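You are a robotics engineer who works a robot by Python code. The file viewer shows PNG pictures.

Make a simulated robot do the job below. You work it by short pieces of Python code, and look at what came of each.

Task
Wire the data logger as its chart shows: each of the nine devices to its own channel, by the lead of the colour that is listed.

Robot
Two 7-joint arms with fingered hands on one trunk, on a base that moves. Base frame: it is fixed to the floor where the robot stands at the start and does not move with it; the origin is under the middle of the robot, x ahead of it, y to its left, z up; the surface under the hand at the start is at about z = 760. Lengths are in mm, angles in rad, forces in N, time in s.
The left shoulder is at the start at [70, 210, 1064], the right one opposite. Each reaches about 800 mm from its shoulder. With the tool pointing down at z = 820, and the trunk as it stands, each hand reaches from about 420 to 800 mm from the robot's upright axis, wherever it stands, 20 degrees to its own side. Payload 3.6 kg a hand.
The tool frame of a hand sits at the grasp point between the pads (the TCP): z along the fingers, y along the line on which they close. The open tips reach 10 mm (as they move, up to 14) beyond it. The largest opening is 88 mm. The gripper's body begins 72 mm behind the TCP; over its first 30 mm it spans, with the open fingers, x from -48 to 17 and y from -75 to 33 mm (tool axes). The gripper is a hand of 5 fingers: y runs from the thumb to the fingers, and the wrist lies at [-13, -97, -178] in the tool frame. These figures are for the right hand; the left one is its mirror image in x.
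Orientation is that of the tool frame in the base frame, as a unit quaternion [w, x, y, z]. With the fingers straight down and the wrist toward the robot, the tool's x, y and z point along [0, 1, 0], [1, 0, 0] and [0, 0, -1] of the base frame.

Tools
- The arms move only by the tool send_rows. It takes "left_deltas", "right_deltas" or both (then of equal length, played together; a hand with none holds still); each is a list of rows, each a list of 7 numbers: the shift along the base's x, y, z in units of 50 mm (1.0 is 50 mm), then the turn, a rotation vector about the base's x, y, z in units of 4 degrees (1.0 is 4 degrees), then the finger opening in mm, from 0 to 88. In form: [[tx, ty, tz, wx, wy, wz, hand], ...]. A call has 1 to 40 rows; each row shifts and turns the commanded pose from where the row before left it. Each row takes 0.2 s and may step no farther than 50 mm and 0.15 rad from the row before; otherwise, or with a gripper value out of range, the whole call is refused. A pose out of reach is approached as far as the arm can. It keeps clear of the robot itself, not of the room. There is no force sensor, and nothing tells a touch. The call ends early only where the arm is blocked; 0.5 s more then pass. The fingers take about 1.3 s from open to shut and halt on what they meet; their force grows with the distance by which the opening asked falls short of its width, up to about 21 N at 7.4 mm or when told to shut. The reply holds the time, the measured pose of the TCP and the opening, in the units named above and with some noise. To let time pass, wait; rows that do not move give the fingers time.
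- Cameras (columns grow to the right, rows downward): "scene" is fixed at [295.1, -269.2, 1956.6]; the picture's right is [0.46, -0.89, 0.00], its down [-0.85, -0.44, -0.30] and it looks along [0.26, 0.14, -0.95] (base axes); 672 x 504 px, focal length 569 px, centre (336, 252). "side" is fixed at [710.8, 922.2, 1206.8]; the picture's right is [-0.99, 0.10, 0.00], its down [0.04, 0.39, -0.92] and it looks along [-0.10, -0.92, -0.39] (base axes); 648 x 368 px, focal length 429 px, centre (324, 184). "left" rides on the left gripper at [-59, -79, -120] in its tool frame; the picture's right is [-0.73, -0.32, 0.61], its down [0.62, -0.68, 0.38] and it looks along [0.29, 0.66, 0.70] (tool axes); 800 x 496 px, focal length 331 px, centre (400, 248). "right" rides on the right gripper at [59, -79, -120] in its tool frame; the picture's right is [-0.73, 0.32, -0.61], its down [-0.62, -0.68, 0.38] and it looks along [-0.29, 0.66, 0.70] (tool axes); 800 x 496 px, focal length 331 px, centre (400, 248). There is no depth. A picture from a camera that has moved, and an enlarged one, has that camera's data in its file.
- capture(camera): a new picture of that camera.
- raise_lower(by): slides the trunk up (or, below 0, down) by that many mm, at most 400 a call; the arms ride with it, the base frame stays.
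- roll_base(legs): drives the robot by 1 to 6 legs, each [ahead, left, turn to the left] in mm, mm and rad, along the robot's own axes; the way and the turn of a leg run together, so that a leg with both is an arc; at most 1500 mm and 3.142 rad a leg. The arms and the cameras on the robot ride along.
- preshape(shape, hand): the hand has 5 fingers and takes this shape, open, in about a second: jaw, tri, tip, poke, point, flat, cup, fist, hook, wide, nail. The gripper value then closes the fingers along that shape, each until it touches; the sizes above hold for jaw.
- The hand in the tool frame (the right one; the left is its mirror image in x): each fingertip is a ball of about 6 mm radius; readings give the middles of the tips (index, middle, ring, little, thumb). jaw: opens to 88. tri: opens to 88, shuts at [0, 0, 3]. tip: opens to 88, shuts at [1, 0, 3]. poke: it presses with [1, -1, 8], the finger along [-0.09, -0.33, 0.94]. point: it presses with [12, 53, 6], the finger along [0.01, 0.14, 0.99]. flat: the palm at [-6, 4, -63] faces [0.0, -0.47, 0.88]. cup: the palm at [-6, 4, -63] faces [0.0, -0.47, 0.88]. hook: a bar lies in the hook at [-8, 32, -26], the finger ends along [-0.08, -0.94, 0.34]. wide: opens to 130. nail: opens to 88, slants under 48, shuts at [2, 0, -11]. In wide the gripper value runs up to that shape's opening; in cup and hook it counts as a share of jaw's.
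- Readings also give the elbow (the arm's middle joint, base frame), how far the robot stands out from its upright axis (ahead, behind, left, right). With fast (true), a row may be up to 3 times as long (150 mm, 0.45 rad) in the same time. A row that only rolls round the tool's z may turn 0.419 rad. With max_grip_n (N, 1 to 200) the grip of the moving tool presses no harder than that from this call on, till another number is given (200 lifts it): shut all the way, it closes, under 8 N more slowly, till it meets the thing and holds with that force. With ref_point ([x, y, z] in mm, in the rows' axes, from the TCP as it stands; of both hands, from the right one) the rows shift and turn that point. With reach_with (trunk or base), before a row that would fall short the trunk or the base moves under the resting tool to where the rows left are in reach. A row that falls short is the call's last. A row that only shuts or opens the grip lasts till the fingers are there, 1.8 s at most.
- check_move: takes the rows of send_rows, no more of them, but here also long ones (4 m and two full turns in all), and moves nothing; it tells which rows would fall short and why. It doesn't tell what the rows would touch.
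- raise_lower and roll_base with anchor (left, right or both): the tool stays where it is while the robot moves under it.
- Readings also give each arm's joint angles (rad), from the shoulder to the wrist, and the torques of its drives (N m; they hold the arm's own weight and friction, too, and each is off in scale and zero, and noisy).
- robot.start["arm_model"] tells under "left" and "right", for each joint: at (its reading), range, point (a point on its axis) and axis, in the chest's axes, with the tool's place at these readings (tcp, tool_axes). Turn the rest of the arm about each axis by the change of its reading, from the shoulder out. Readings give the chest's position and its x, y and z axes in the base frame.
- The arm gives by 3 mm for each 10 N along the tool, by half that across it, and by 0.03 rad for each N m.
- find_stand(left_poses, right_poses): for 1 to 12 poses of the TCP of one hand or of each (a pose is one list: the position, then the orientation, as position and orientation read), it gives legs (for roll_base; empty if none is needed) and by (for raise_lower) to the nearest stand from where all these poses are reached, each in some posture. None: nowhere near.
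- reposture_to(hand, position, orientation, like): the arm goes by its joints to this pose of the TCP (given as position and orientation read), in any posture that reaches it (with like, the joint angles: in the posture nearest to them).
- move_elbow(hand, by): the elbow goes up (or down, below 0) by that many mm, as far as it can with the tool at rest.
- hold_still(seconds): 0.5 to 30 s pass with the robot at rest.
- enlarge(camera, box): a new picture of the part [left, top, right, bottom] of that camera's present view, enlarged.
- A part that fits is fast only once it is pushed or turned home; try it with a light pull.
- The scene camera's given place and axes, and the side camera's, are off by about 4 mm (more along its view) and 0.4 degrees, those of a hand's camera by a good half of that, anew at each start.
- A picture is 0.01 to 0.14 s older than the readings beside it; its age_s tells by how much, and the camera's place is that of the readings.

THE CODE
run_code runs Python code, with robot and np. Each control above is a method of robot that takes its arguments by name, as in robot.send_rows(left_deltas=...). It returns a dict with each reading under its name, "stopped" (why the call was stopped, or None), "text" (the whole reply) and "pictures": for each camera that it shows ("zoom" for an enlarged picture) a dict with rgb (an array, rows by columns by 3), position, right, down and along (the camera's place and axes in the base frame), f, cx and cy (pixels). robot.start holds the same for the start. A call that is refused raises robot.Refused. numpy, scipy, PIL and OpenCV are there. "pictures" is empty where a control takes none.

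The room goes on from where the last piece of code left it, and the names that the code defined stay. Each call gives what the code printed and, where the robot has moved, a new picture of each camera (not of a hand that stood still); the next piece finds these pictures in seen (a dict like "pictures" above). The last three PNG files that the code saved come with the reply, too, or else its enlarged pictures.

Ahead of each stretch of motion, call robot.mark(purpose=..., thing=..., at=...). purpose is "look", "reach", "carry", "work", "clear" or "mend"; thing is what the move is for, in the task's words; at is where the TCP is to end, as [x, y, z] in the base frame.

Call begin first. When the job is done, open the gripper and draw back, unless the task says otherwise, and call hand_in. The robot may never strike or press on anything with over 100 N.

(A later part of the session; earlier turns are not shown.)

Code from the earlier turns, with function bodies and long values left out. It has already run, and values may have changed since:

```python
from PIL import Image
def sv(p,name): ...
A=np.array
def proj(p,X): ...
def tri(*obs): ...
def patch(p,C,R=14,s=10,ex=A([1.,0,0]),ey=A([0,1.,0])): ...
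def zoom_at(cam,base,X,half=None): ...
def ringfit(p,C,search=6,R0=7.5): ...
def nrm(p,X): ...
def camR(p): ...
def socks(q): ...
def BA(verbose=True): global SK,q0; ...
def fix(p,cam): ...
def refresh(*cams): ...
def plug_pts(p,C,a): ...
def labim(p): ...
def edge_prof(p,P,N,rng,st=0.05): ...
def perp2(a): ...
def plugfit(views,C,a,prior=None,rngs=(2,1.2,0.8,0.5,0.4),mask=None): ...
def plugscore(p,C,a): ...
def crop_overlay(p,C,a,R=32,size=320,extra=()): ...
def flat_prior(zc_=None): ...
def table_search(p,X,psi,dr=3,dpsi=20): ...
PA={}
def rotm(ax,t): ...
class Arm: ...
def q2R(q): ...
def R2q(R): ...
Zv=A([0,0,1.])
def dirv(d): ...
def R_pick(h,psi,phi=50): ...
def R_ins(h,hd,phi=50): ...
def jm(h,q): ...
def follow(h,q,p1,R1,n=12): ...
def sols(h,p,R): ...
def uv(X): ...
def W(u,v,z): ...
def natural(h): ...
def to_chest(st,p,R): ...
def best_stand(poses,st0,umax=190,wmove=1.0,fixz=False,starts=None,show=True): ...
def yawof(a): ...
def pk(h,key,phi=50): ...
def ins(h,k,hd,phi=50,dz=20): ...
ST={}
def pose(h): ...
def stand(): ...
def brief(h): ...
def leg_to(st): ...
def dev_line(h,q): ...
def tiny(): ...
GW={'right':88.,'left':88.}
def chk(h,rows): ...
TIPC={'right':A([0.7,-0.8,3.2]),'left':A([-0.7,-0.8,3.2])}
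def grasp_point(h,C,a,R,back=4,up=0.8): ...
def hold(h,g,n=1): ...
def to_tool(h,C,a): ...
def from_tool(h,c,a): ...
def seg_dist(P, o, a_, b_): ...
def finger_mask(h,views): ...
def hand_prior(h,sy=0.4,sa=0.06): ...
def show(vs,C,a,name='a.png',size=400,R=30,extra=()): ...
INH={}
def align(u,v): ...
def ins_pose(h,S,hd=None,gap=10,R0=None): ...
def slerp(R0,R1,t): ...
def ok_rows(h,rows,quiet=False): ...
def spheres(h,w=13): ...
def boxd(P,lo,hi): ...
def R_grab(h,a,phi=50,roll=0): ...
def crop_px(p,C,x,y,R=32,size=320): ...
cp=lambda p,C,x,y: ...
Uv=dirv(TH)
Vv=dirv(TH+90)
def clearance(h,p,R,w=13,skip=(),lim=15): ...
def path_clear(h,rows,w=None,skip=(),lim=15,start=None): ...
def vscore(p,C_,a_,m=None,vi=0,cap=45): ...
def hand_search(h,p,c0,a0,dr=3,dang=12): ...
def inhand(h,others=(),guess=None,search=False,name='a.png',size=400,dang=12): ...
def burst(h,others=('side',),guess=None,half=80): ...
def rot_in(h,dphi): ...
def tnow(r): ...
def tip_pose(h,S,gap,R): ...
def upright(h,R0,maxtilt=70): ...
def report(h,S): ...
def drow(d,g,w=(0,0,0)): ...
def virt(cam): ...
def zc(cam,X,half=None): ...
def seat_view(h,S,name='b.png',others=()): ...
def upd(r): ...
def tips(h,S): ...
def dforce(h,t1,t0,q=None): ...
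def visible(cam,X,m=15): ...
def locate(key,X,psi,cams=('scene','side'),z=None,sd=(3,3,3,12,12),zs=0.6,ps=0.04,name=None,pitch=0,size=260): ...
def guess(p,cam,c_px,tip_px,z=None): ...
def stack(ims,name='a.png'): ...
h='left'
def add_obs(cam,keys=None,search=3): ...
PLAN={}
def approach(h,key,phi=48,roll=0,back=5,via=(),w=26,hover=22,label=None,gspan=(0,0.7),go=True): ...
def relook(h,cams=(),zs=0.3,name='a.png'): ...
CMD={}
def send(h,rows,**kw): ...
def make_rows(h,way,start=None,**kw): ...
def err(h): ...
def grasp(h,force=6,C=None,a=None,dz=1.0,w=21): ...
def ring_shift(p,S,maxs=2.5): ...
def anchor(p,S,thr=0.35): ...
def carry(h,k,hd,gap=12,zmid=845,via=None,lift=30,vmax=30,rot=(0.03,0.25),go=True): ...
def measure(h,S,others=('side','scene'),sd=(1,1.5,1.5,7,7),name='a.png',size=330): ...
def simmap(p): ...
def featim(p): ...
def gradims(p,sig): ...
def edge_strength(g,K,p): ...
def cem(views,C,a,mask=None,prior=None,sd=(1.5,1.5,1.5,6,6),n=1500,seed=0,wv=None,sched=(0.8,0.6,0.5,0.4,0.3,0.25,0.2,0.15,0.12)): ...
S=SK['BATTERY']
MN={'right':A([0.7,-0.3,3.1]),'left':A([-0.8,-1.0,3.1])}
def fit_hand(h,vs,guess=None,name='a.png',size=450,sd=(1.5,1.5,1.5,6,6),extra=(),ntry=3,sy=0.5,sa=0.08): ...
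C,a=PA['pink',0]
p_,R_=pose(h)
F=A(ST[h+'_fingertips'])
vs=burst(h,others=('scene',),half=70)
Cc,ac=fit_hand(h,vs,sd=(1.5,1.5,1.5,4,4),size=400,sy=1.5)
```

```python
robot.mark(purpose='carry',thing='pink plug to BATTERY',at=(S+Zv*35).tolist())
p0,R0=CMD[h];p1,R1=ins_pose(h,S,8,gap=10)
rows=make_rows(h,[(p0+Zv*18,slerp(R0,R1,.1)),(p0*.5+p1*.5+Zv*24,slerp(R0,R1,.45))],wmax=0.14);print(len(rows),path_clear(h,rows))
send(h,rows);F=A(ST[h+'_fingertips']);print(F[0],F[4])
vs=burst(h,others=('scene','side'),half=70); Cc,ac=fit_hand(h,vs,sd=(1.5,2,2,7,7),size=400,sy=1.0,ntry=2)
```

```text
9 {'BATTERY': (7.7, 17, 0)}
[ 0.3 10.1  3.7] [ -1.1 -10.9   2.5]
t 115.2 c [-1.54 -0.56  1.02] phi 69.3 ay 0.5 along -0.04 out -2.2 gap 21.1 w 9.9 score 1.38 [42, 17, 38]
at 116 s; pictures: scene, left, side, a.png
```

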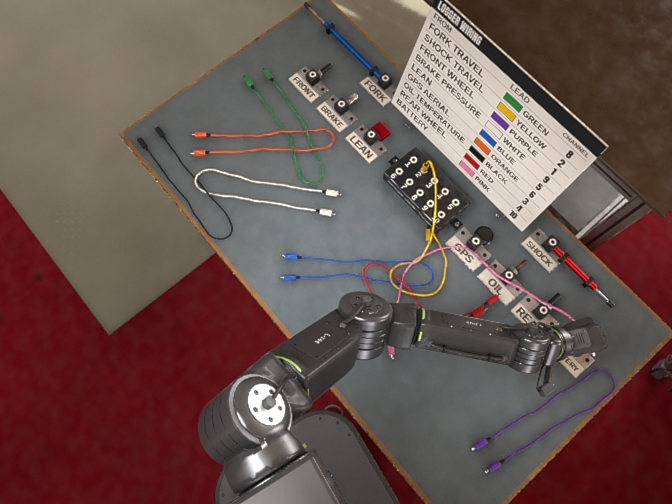

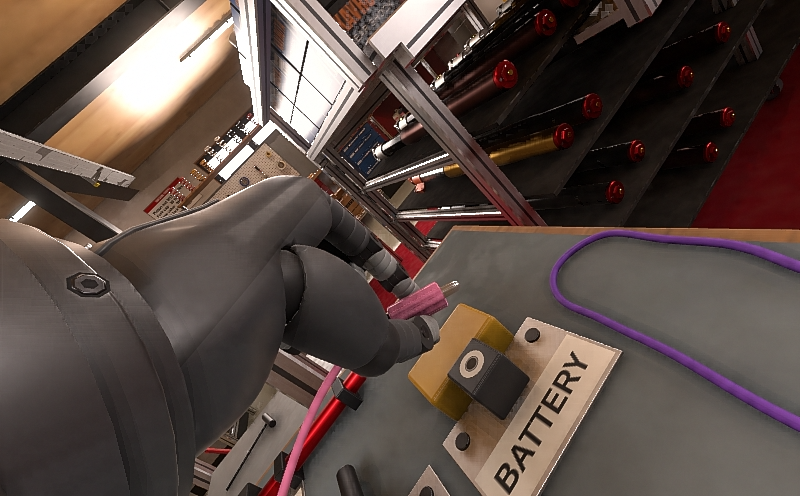

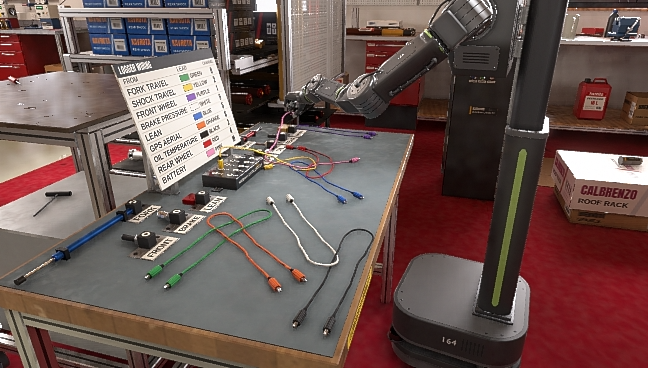

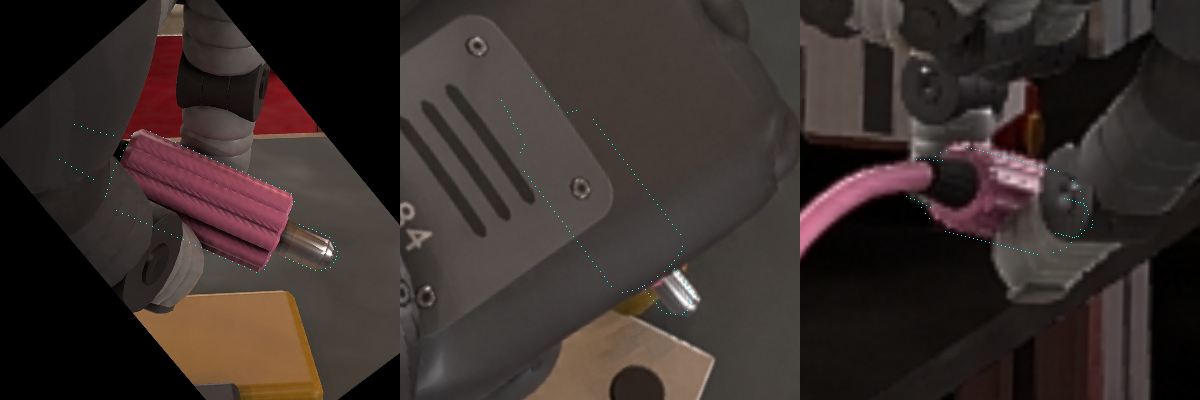

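```python
def ins_pose2(h,S,hd,gap,maxtilt=68):
    _,R=ins_pose(h,S,hd,gap); R=upright(h,R,maxtilt); return tip_pose(h,S,gap,R),R
INH[h]=rot_in(h,5)
p0,R0=CMD[h];p1,R1=ins_pose2(h,S,-15,10)
rows=make_rows(h,[(p1+Zv*8,slerp(R0,R1,.8)),(p1,R1)],wmax=0.145);print(len(rows),path_clear(h,rows))
send(h,rows);F=A(ST[h+'_fingertips']);print(F[0],F[4]); measure(h,S,others=('side',),size=450,sd=(1.5,2,2,8,8)); print(err(h))
```

```text
13 {}
[ 0.3 10.1  3.7] [-0.1 -9.9  1.9]
  ring left [1.8 1.5 1.1] 1.22;  ring side [ 0.3  0.1 -0. ] 0.32;
t 118.7 c [ 2.97 -1.45  4.73] phi 35.5 ay -3.6 along -0.83 out 4.0 gap 20.1 w 8.4 score 1.0 [35, 31]
tip-socket u,v,z [18.96 -3.79 16.03] tilt u,v [30.8 -4.4]
(array([-0.7 , -0.77,  0.04]), array([-0.27, -0.01, -0.17]))
at 119 s; pictures: scene, left, side, a.png
```

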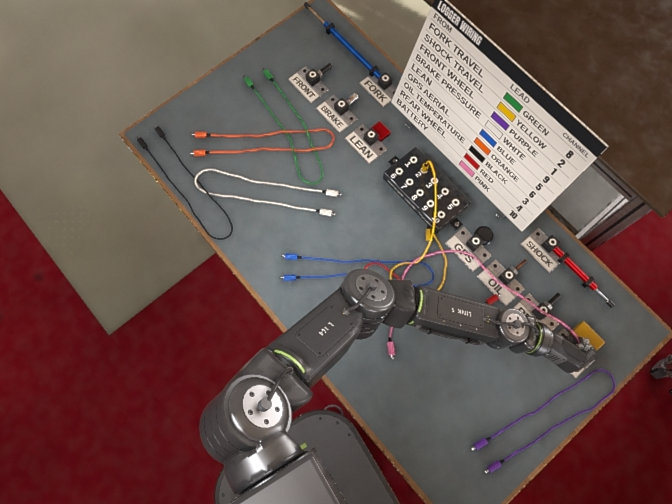

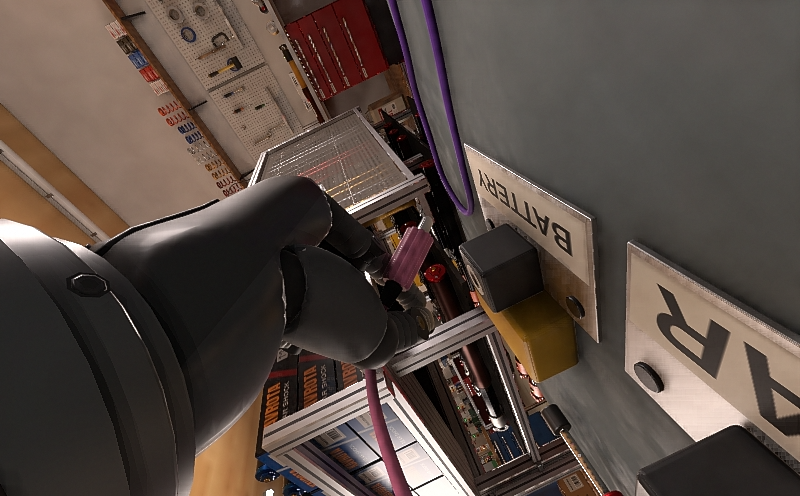

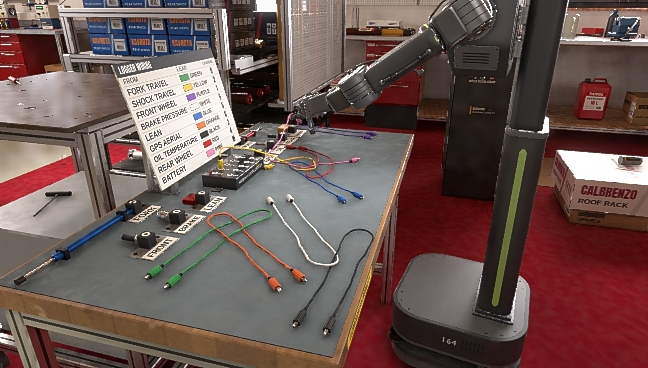

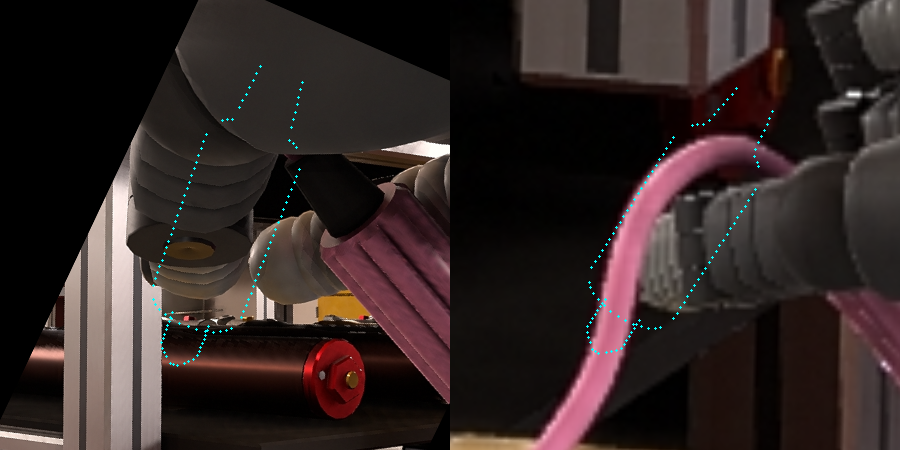

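```python
robot.mark(purpose='mend',thing='nail pinch for the plugs',at=pose('right')[0].tolist())
r=upd(robot.preshape(shape='nail',hand='right'));print(ST['right_fingertips'],ST['right_gripper_width'])
GW['right']=14
send('right',hold('right',14,2));print(ST['right_fingertips'],ST['right_gripper_width'])
p_,R_=pose('right');sv(zc('right',p_+R_@A([0,0,-10.]),half=75),'a.png')
sv(zc('left',pose('left')[0],half=150),'b.png'); sv(zc('side',p_),'c.png')
```

```text
[[0.3, 49.2, 2.4], [-7.1, -2.9, -40.2], [-21.0, -6.5, -47.4], [-30.2, -6.2, -51.7], [-0.3, -47.4, 1.7]] 82.8
[[1.8, 12.9, -11.1], [-7.1, -2.9, -40.2], [-20.9, -5.5, -46.2], [-30.8, -7.2, -52.0], [1.4, -13.1, -11.8]] 14.7
at 123 s; pictures: scene, right, left, side, a.png, b.png, c.png
```

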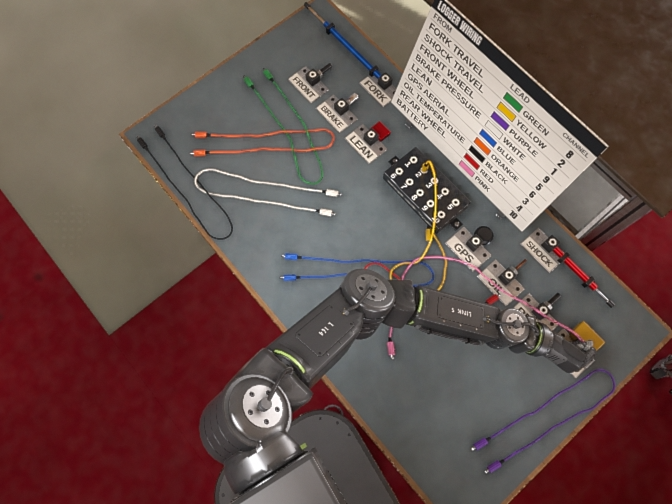

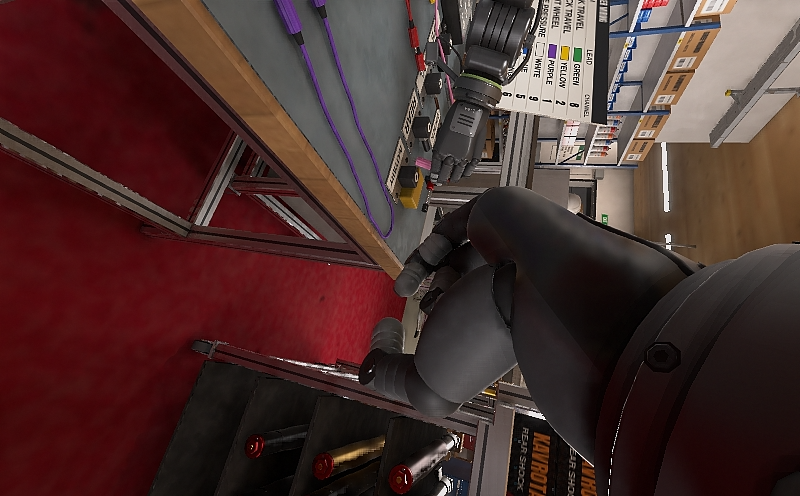

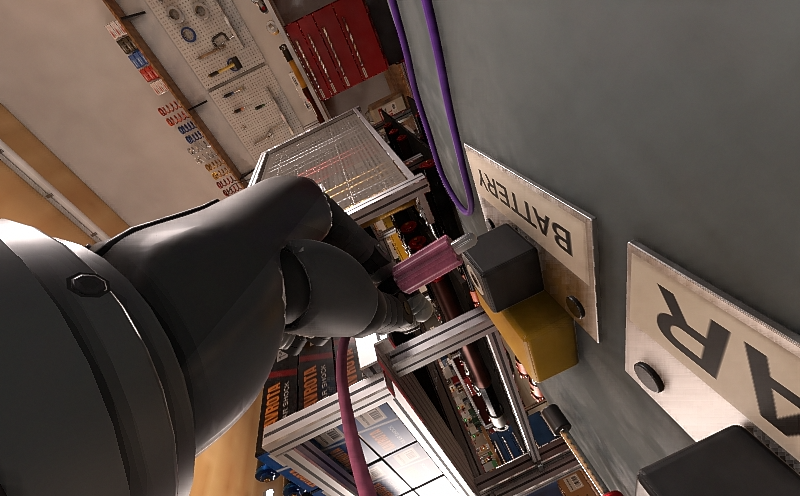

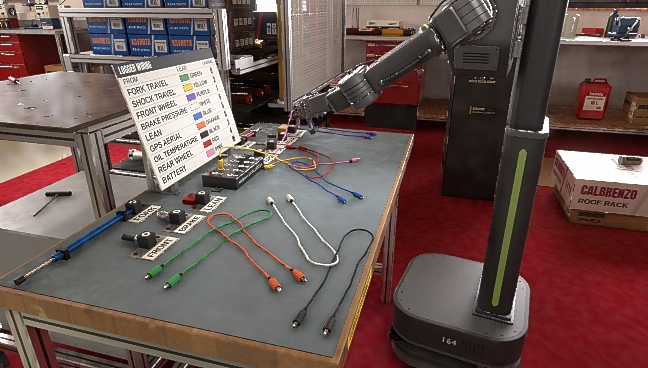

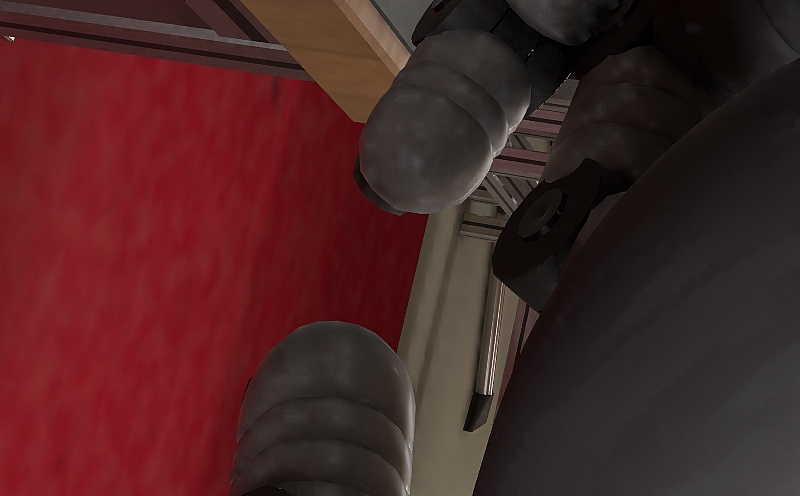

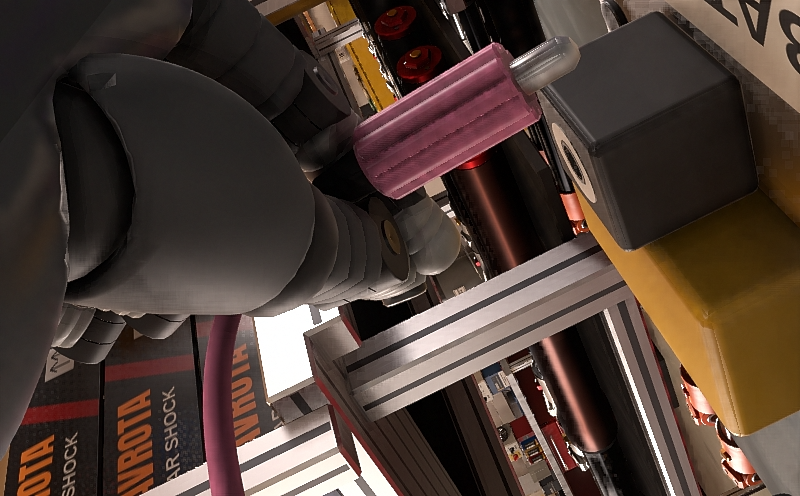

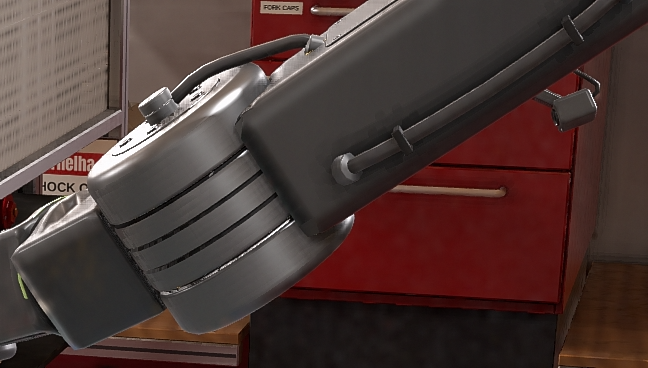

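```python
h='left';print(ST['left_fingertips'],uv(pose(h)[0]-S))
pl=fix(virt(h),h);pr_=fix(virt('right'),'right')
X,e=tri((pl,423,263),(pr_,423,166));print(uv(X-S),e)
vs=[zc(h,X,half=110),zc('right',X),zc('side',X)]
Image.fromarray(np.hstack([crop_overlay(q,X,None,R=45,size=450,extra=[S]) for q in vs])).save('a.png')
```

```text
[[-2.8, -0.9, 1.8], [7.4, -1.6, -46.8], [20.9, -5.5, -52.2], [31.1, -6.6, -55.8], [5.7, 0.1, 1.9]] [ 1.6 -2.2 33.4]
[-23.8   2.8  18.8] [0.7, 0.7]
at 123 s; pictures: a.png
```

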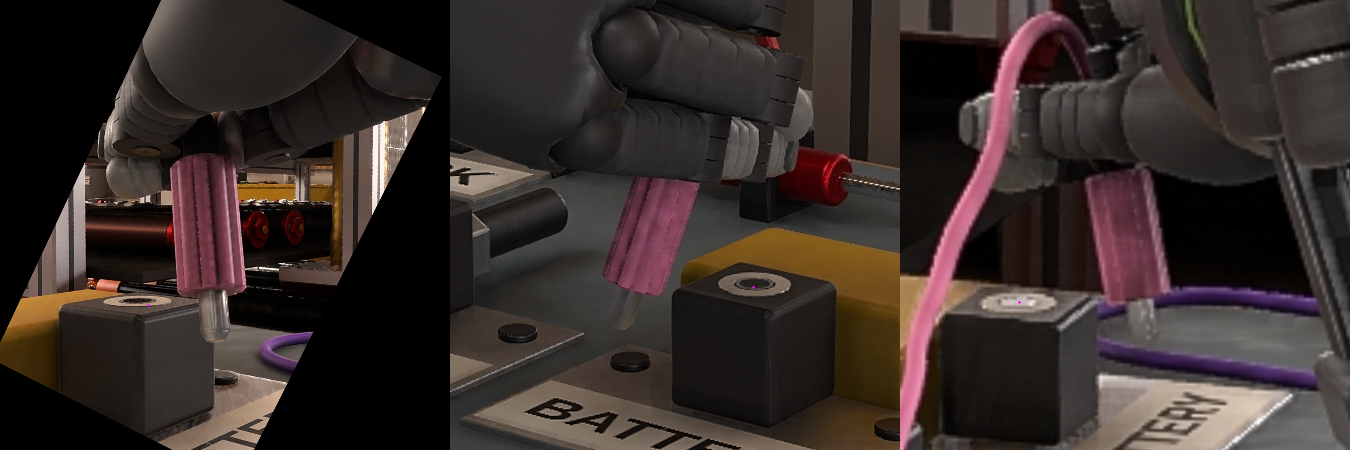

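```python
def fit_free(vs,C,a,sd=(2,2,2,8,8),name='a.png',size=400,extra=(),prior=None,mask=None,R=30):
    C,a,s_=max((cem(vs,A(C,float),a/np.linalg.norm(a),mask,prior,sd,seed=i,n=1500) for i in range(3)),key=lambda o:o[2])
    if name: show(vs,C,a,name,size=size,extra=extra,R=R)
    return C,a,s_
def views_at(X,cams,S=None):
    vs=[zc(c,X,half=(None if c in('scene','side') else max(67,331*45/np.linalg.norm(X-virt(c)['position'])))) for c in cams]
    if S is not None: vs=[anchor(p,S)[0] for p in vs];print()
    return vs
def rel(C,a,S): d=C+22*a-S;print('tip-socket',np.round([d@Uv,d@Vv,d[2]],2),'tilt',np.round(np.degrees([a@Uv,a@Vv]),1)); return d
Cd,ad,s_=fit_free(vs,X-Zv*3,W(-.2,.1,-1),name=None);d=rel(Cd,ad,S)
p0,R0=CMD[h];ax=np.cross(ad,-Zv)
mv=-d+Zv*4
rows=make_rows(h,[(p0+Zv*(mv[2]+1)+mv*[.3,.3,0],R0),(p0+mv,R0)],vmax=6);print(len(rows),path_clear(h,rows))
robot.mark(purpose='carry',thing='pink plug to BATTERY',at=(p0+mv).tolist())
send(h,rows+hold(h,0,1))
vs=views_at(Cd+mv-Zv*6,[h,'right','side'],S);Cd,ad,s_=fit_free(vs,Cd+mv,ad,extra=[S]);d=rel(Cd,ad,S)
```

```text
tip-socket [-29.32  12.89  -2.12] tilt [-14.6  11.6]
8 {}
  ring left [1.3 0.6 1.3] 0.97;  ring right [ 0.5 -0.3  0.6] 0.79;  ring side [ 0.2  0.1 -0.2] 0.18;
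tip-socket [-3.33  0.24  2.85] tilt [-15.8  11.3]
at 125 s; pictures: scene, left, side, a.png
```

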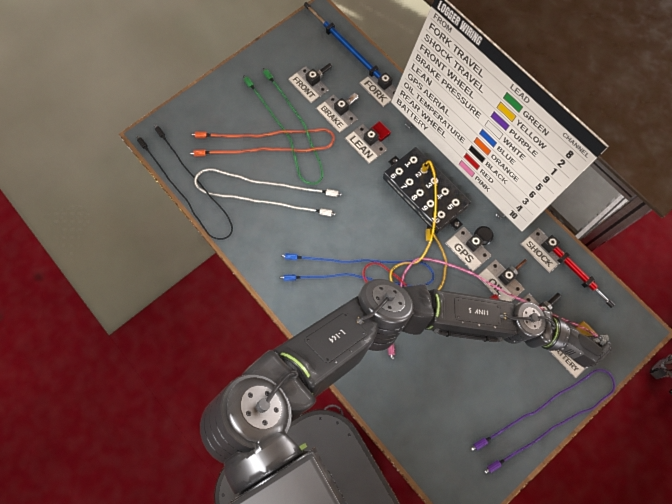

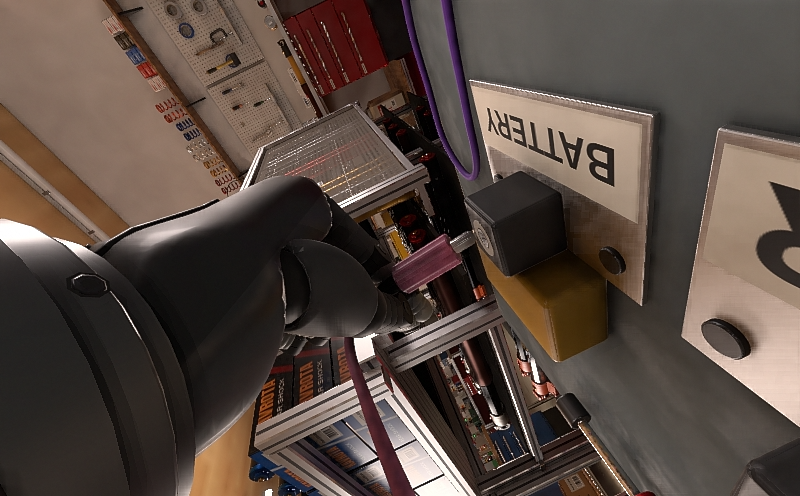

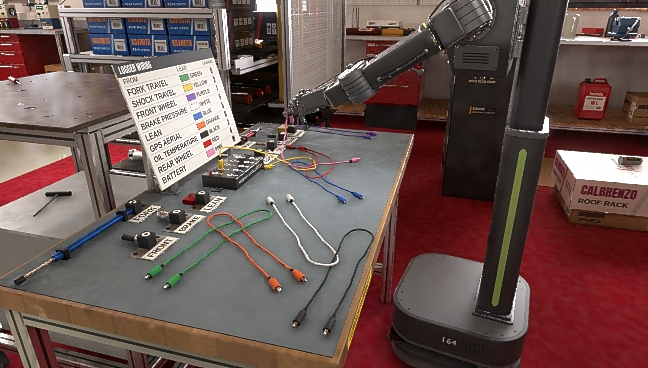

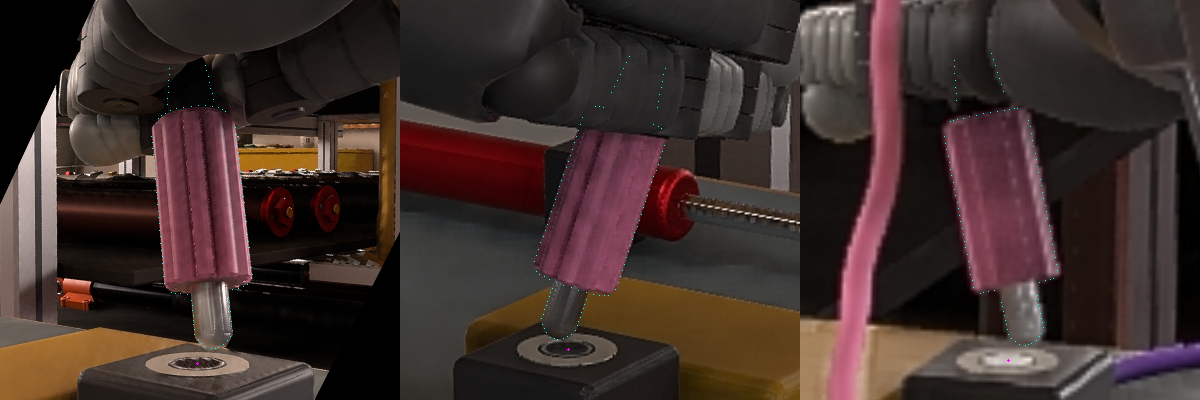

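```python
robot.mark(purpose='work',thing='pink plug into BATTERY',at=(CMD[h][0]+W(-6,6,-6)).tolist())
rows=[drow(W(1.8,-.2,-.5),0),drow(W(1.8,-.2,-.5),0),drow(W(-.2,.2,-1.7),0),drow(W(-.4,.3,-1.7),0),drow(W(-.5,.4,-1.6),0)]+[drow(W(-1.6,1.2,-.25),0)]*5
send(h,rows);print(err(h))
a0=W(-.08,.05,-1);a0/=np.linalg.norm(a0)
vs=views_at(S+Zv*12,[h,'right','side'],S);Cd,ad,s_=fit_free(vs,S-Zv*3-22*a0,a0,extra=[S]);d=rel(Cd,ad,S);tips(h,S)
```

```text
(array([-1.25, -2.09,  2.67]), array([ 0.04, -0.11, -0.22]))
  ring left [1.3 0.9 0.4] 0.8;  ring right [ 0.3 -0.1  0.6] 0.64;  ring side [-1.1 -0.6  0.6] 0.24;
tip-socket [-2.46  0.11 -0.19] tilt [-7.1  5.5]
tips-socket [[26.7, -8.3, 32.1], [27.6, -11.8, 41.3]]
at 128 s; pictures: scene, left, side, a.png
```

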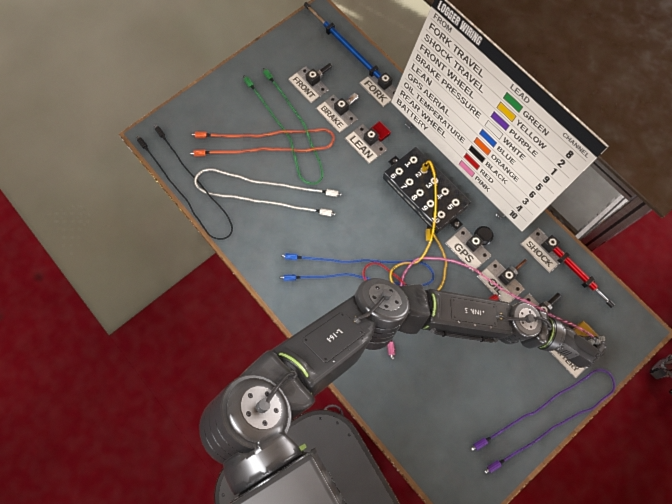

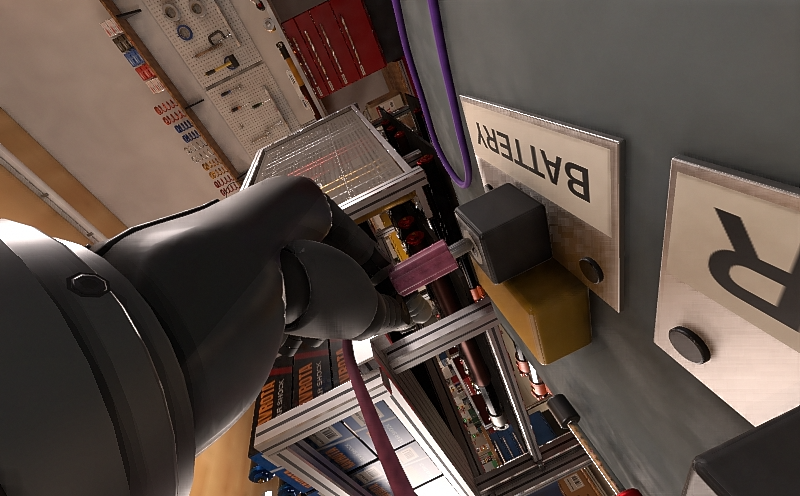

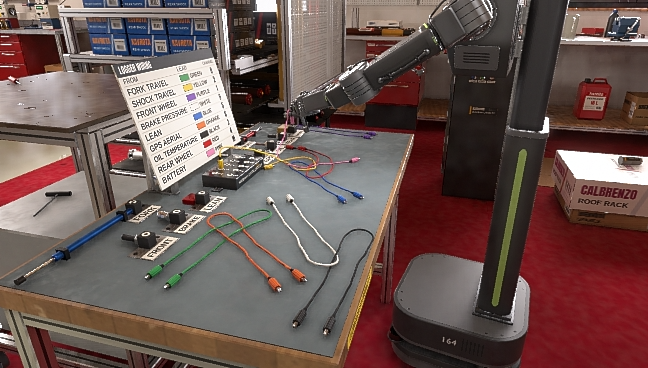

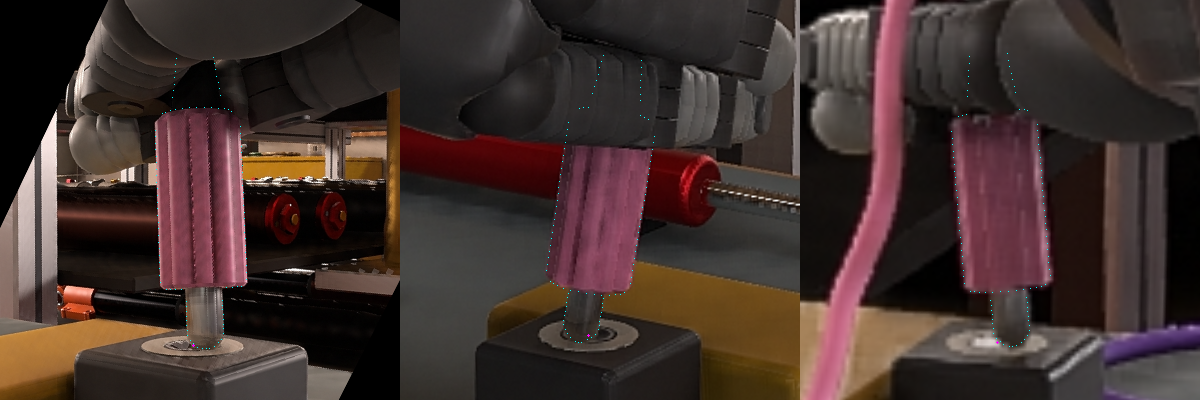

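```python
rows=[drow(W(.5,0,1.6),0)]*3+[drow(W(1,0,0),0)]+hold(h,0,1)
pa=pose(h)[0];send(h,rows);print(uv(pose(h)[0]-pa),err(h))
vs=views_at(S+Zv*12,[h,'right','side'],S);Cd,ad,s_=fit_free(vs,Cd+W(2,0,1.5),ad,extra=[S],sd=(1.5,1.5,1.5,6,6));d=rel(Cd,ad,S)
```

```text
[2.4 1.9 1.8] (array([-0.67, -0.26, -0.33]), array([ 0.08, -0.29, -0.17]))
  ring left [2.1 1.3 1. ] 0.88;  ring right [ 0.4 -0.2  0.6] 0.86;  ring side [-0.7 -0.4  0.4] 0.2;
tip-socket [-7.94 10.63  4.53] tilt [-18.1  16.5]
at 129 s; pictures: scene, left, side, a.png
```

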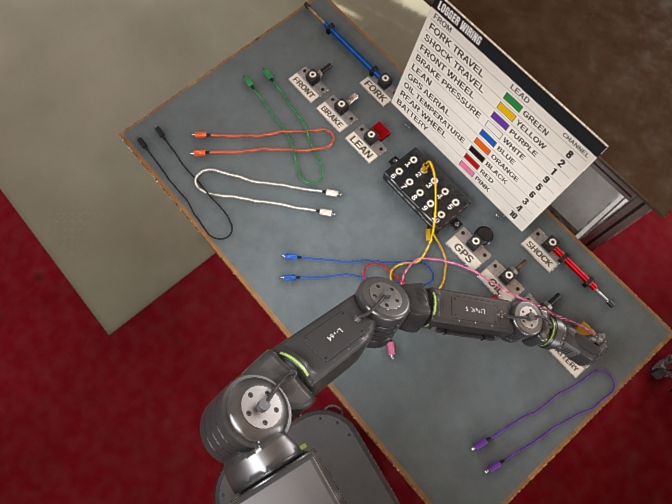

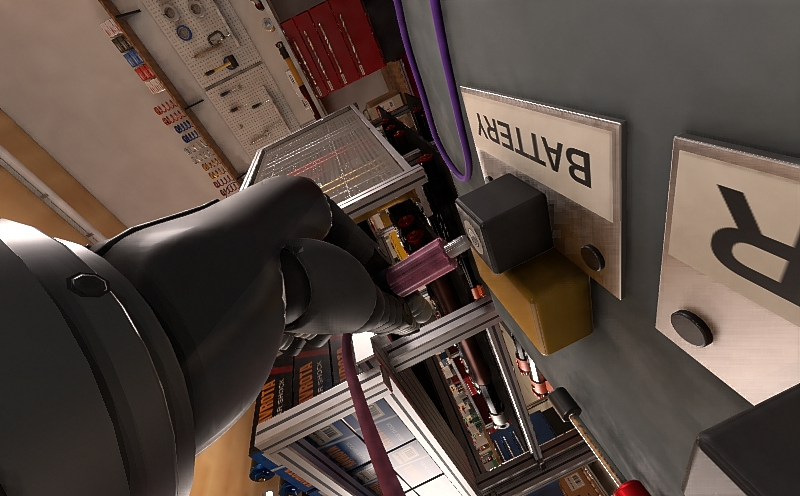

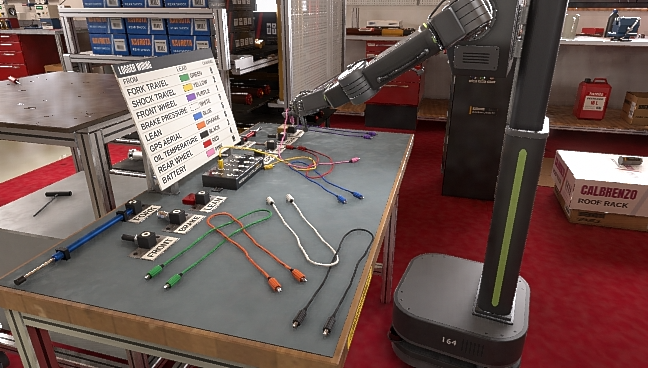

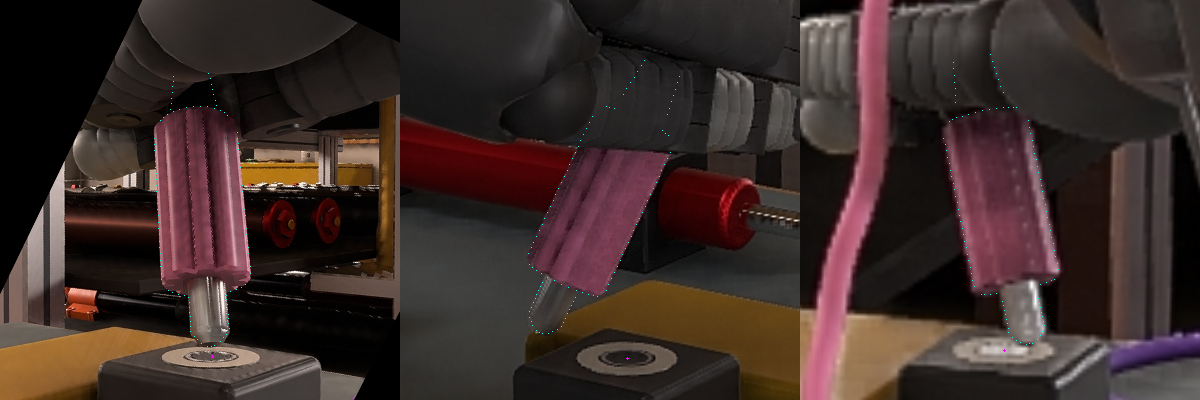

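```python
def move_tip(h,tip,target,Rd=np.eye(3),vmax=5,nmin=3,settle=1,**kw):
    p0,R0=CMD[h];pm=pose(h)[0];newp=target+Rd@(pm-tip);p1=p0+(newp-pm)
    rows=make_rows(h,[(p1,Rd@R0)],vmax=vmax,wmax=0.06,nmin=nmin)+hold(h,GW[h],settle);send(h,rows,**kw)
ax=np.cross(ad,-Zv);ax/=np.linalg.norm(ax);Rd=rotm(ax,np.radians(7))
move_tip(h,Cd+22*ad,S+Zv*2.0,Rd);print(err(h),clearance(h,*pose(h),lim=30))
a0=Rd@ad
vs=views_at(S+Zv*12,[h,'right','side'],S);Cd,ad,s_=fit_free(vs,S+Zv*2-22*a0,a0,extra=[S],sd=(1.5,1.5,1.5,5,5));d=rel(Cd,ad,S)
```

```text
(array([ 0.14,  0.85, -0.79]), array([-0.1 , -0.28, -0.13])) {'table': (14.5, 27)}
  ring left [ 0.3  0.2 -0. ] 0.45;  ring right [ 0.4 -0.3  0.5] 0.69;  ring side [-0.9 -0.3 -0. ] 0.18;
tip-socket [0.04 0.84 1.58] tilt [-13.9  12.2]
at 131 s; pictures: scene, left, side, a.png
```

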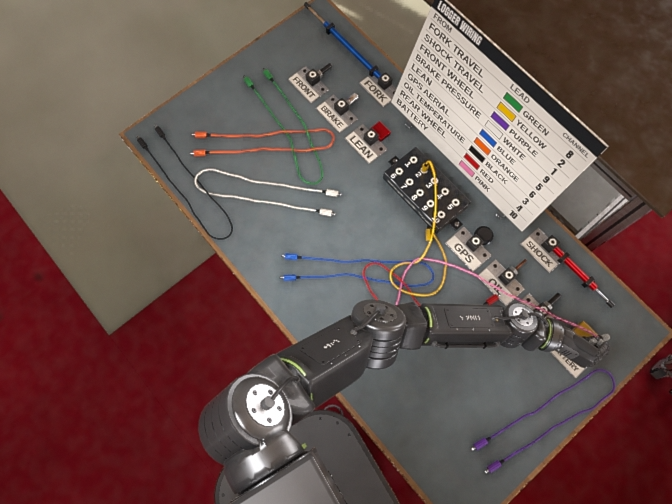

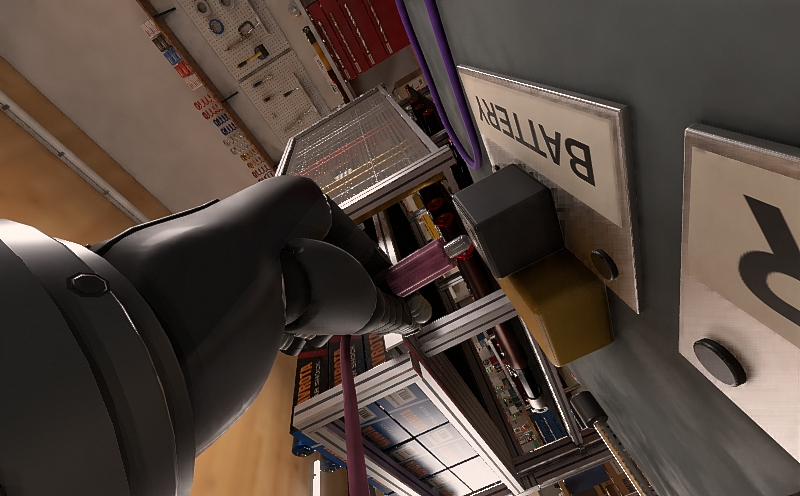

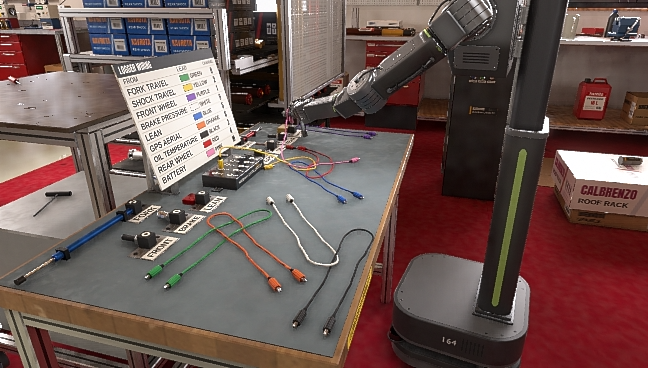

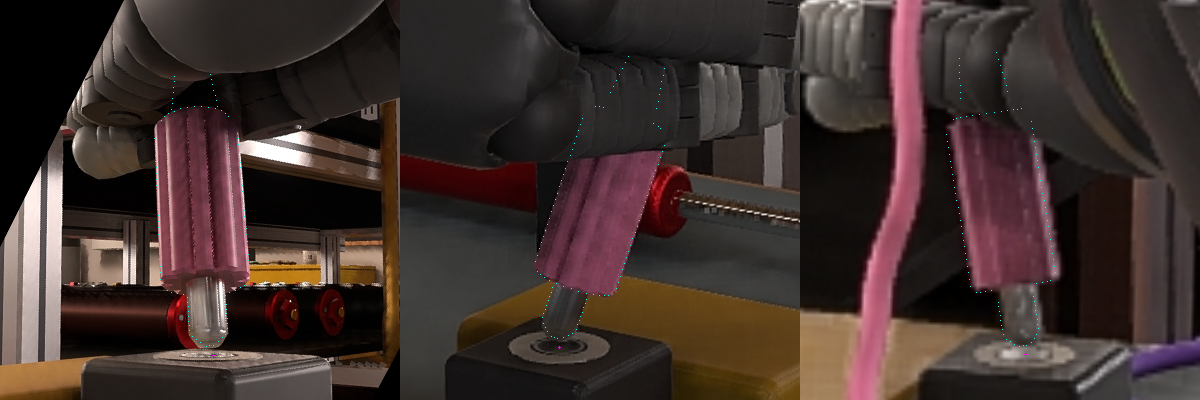

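```python
pa=pose(h)[0]
send(h,[drow(W(-.1,-.25,-1.4),0)]*2+[drow(W(-.1,.1,-1.4),0)]*2+hold(h,0,1));print(uv(pose(h)[0]-pa),err(h))
vs=views_at(S+Zv*12,[h,'right','side'],S);Cd,ad,s_=fit_free(vs,Cd-Zv*4,ad,extra=[S],sd=(1.5,1,1,4,4));d=rel(Cd,ad,S)
if d[2]<-1.5:
    pa=pose(h)[0];lat=(ad*[1,1,0])*34
    send(h,[drow(lat/6-Zv*.25,0)]*6+hold(h,0,1));print(uv(pose(h)[0]-pa),err(h))
    vs=views_at(S+Zv*12,[h,'right','side'],S);Cd,ad,s_=fit_free(vs,S+Zv*18,-Zv,extra=[S],sd=(1.5,1,1,4,4),name='b.png');d=rel(Cd,ad,S)
```

```text
[-1.3 -0.7 -4.5] (array([-0.87,  0.78,  0.31]), array([ 0.04, -0.16, -0.07]))
  ring left [-0.9 -0.7  0.7] 0.46;  ring right [ 0.4 -0.3  0.5] 0.59;  ring side [-0.5 -0.2  0.2] 0.3;
tip-socket [ 0.22  0.69 -1.46] tilt [-11.9  15.8]
at 133 s; pictures: scene, left, side, a.png
```

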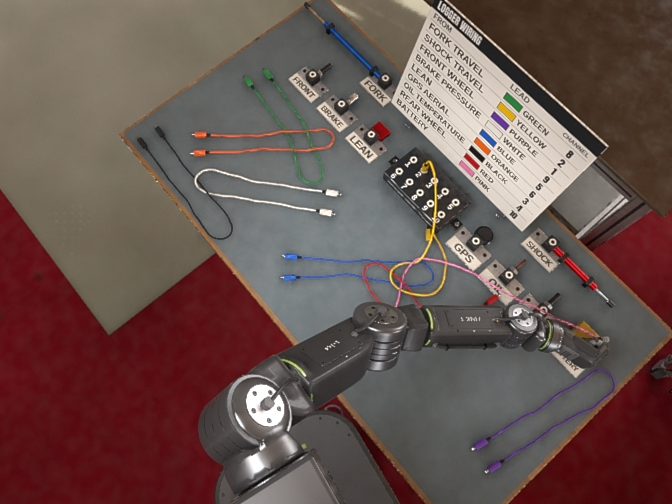

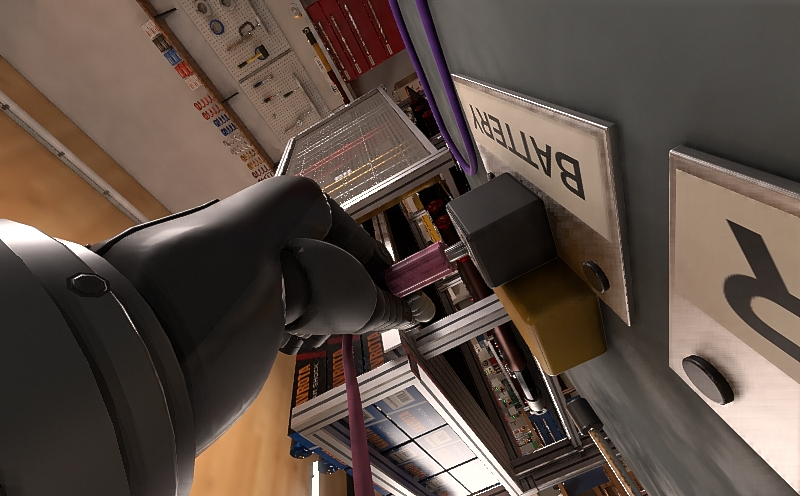

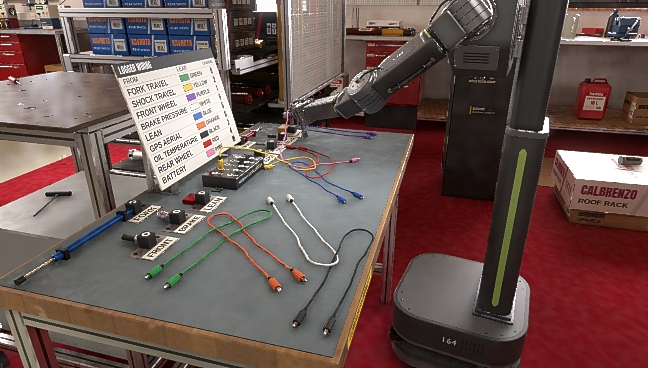

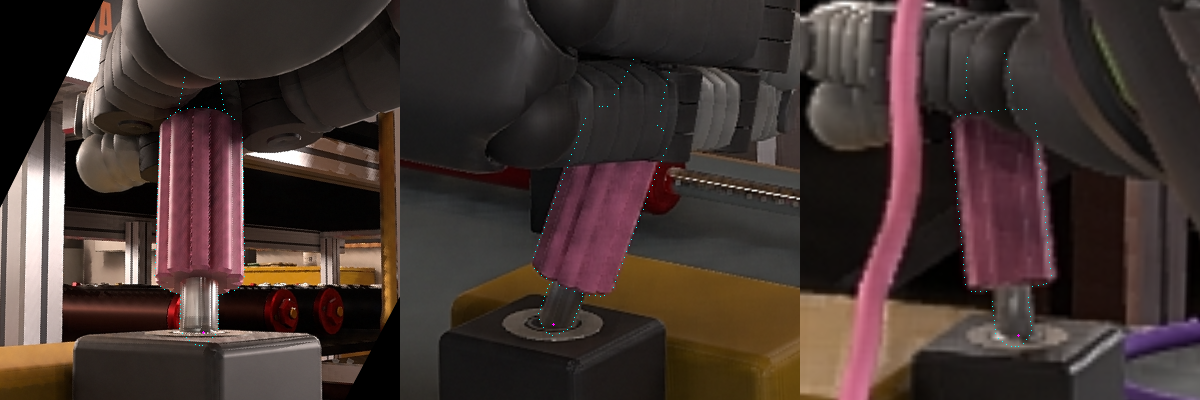

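```python
pa=pose(h)[0];lat=(ad*[1,1,0])*33
send(h,[drow(lat/7-Zv*.45,0)]*7+hold(h,0,1));print(uv(pose(h)[0]-pa),err(h))
vs=views_at(S+Zv*12,[h,'right','side'],S);Cd,ad,s_=fit_free(vs,S+Zv*19,-Zv,extra=[S],sd=(1.5,1,1,4,4));d=rel(Cd,ad,S)
```

```text
[-5.2  6.9 -1.3] (array([-0.16, -1.92,  2.16]), array([-0.18, -0.08,  0.04]))
  ring left [ 1.4  1.2 -1.5] 0.42;  ring right [ 0.4 -0.2  0.5] 0.61;  ring side [-0.5 -0.2  0.2] 0.34;
tip-socket [-0.45 -0.04 -4.01] tilt [-2.9  4.1]
at 135 s; pictures: scene, left, side, a.png
```

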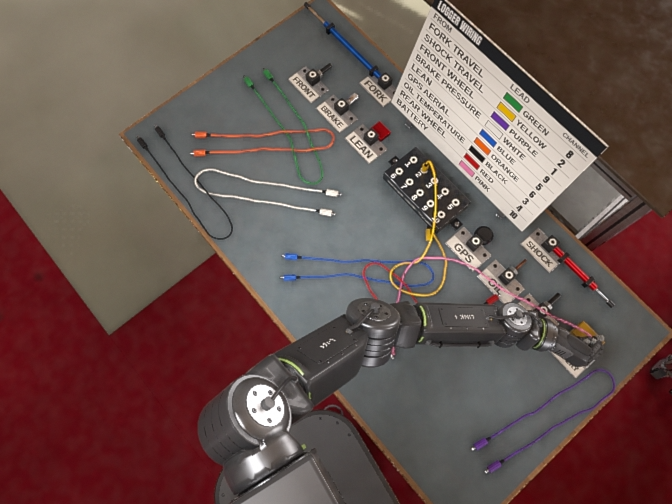

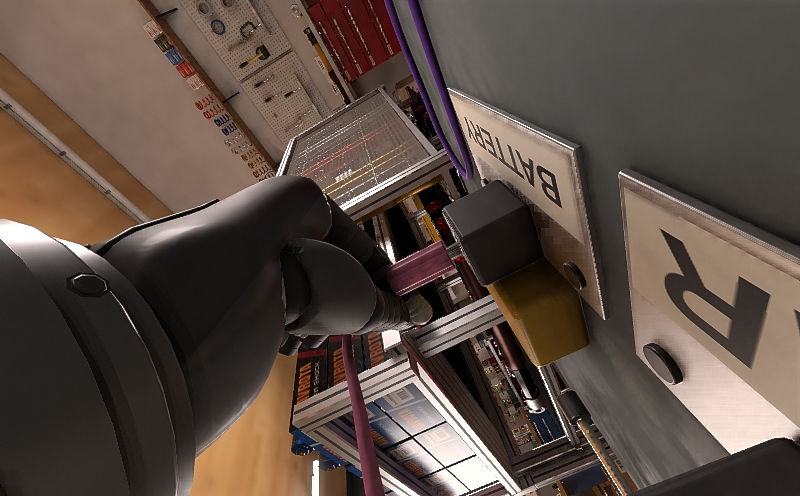

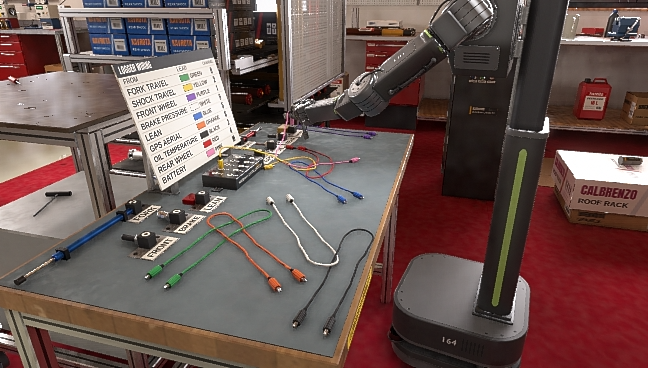

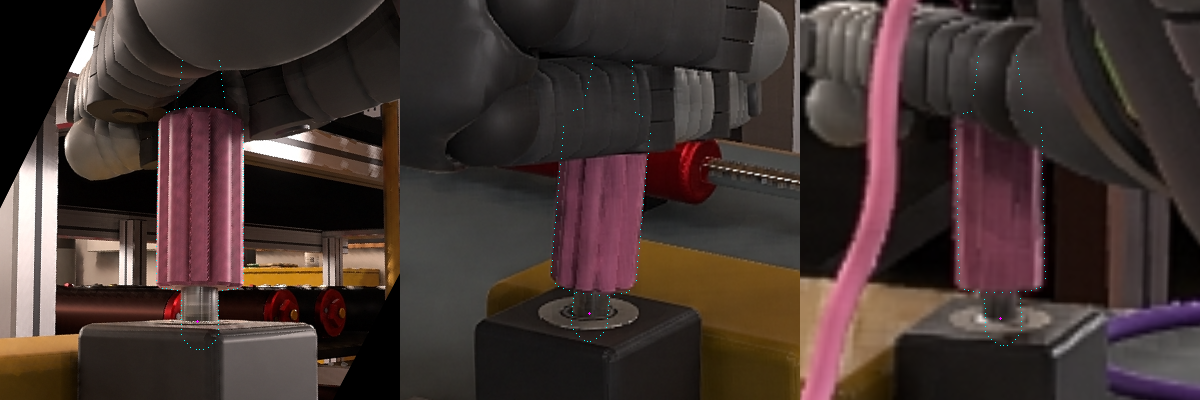

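```python
pa=pose(h)[0];t0=ST[h+'_joint torques'];lat=(ad*[1,1,0])*33
send(h,[drow(lat/2-Zv*.8,0)]*2+[drow(-Zv*1.6,0)]*4+hold(h,0,1));print(uv(pose(h)[0]-pa),err(h),dforce(h,ST[h+'_joint torques'],t0))
vs=views_at(S+Zv*12,[h,'right','side'],S);Cd,ad,s_=fit_free(vs,S+Zv*15,-Zv,extra=[S],sd=(2.5,.7,.7,3,3));d=rel(Cd,ad,S)
```

```text
[-1.5  1.4 -5.1] (array([-0.38, -2.82,  5.06]), array([-0.28,  0.12,  0.07])) [-2.4  1.9  7.7]
  ring left [1.5 1.2 1.3] 0.3;  ring right [ 0.7 -0.4  1. ] 0.42;  ring side [ 0.2  0.2 -0.2] 0.12;
tip-socket [ 0.4   1.18 -9.41] tilt [-1.5  1.9]
at 136 s; pictures: scene, left, side, a.png
```

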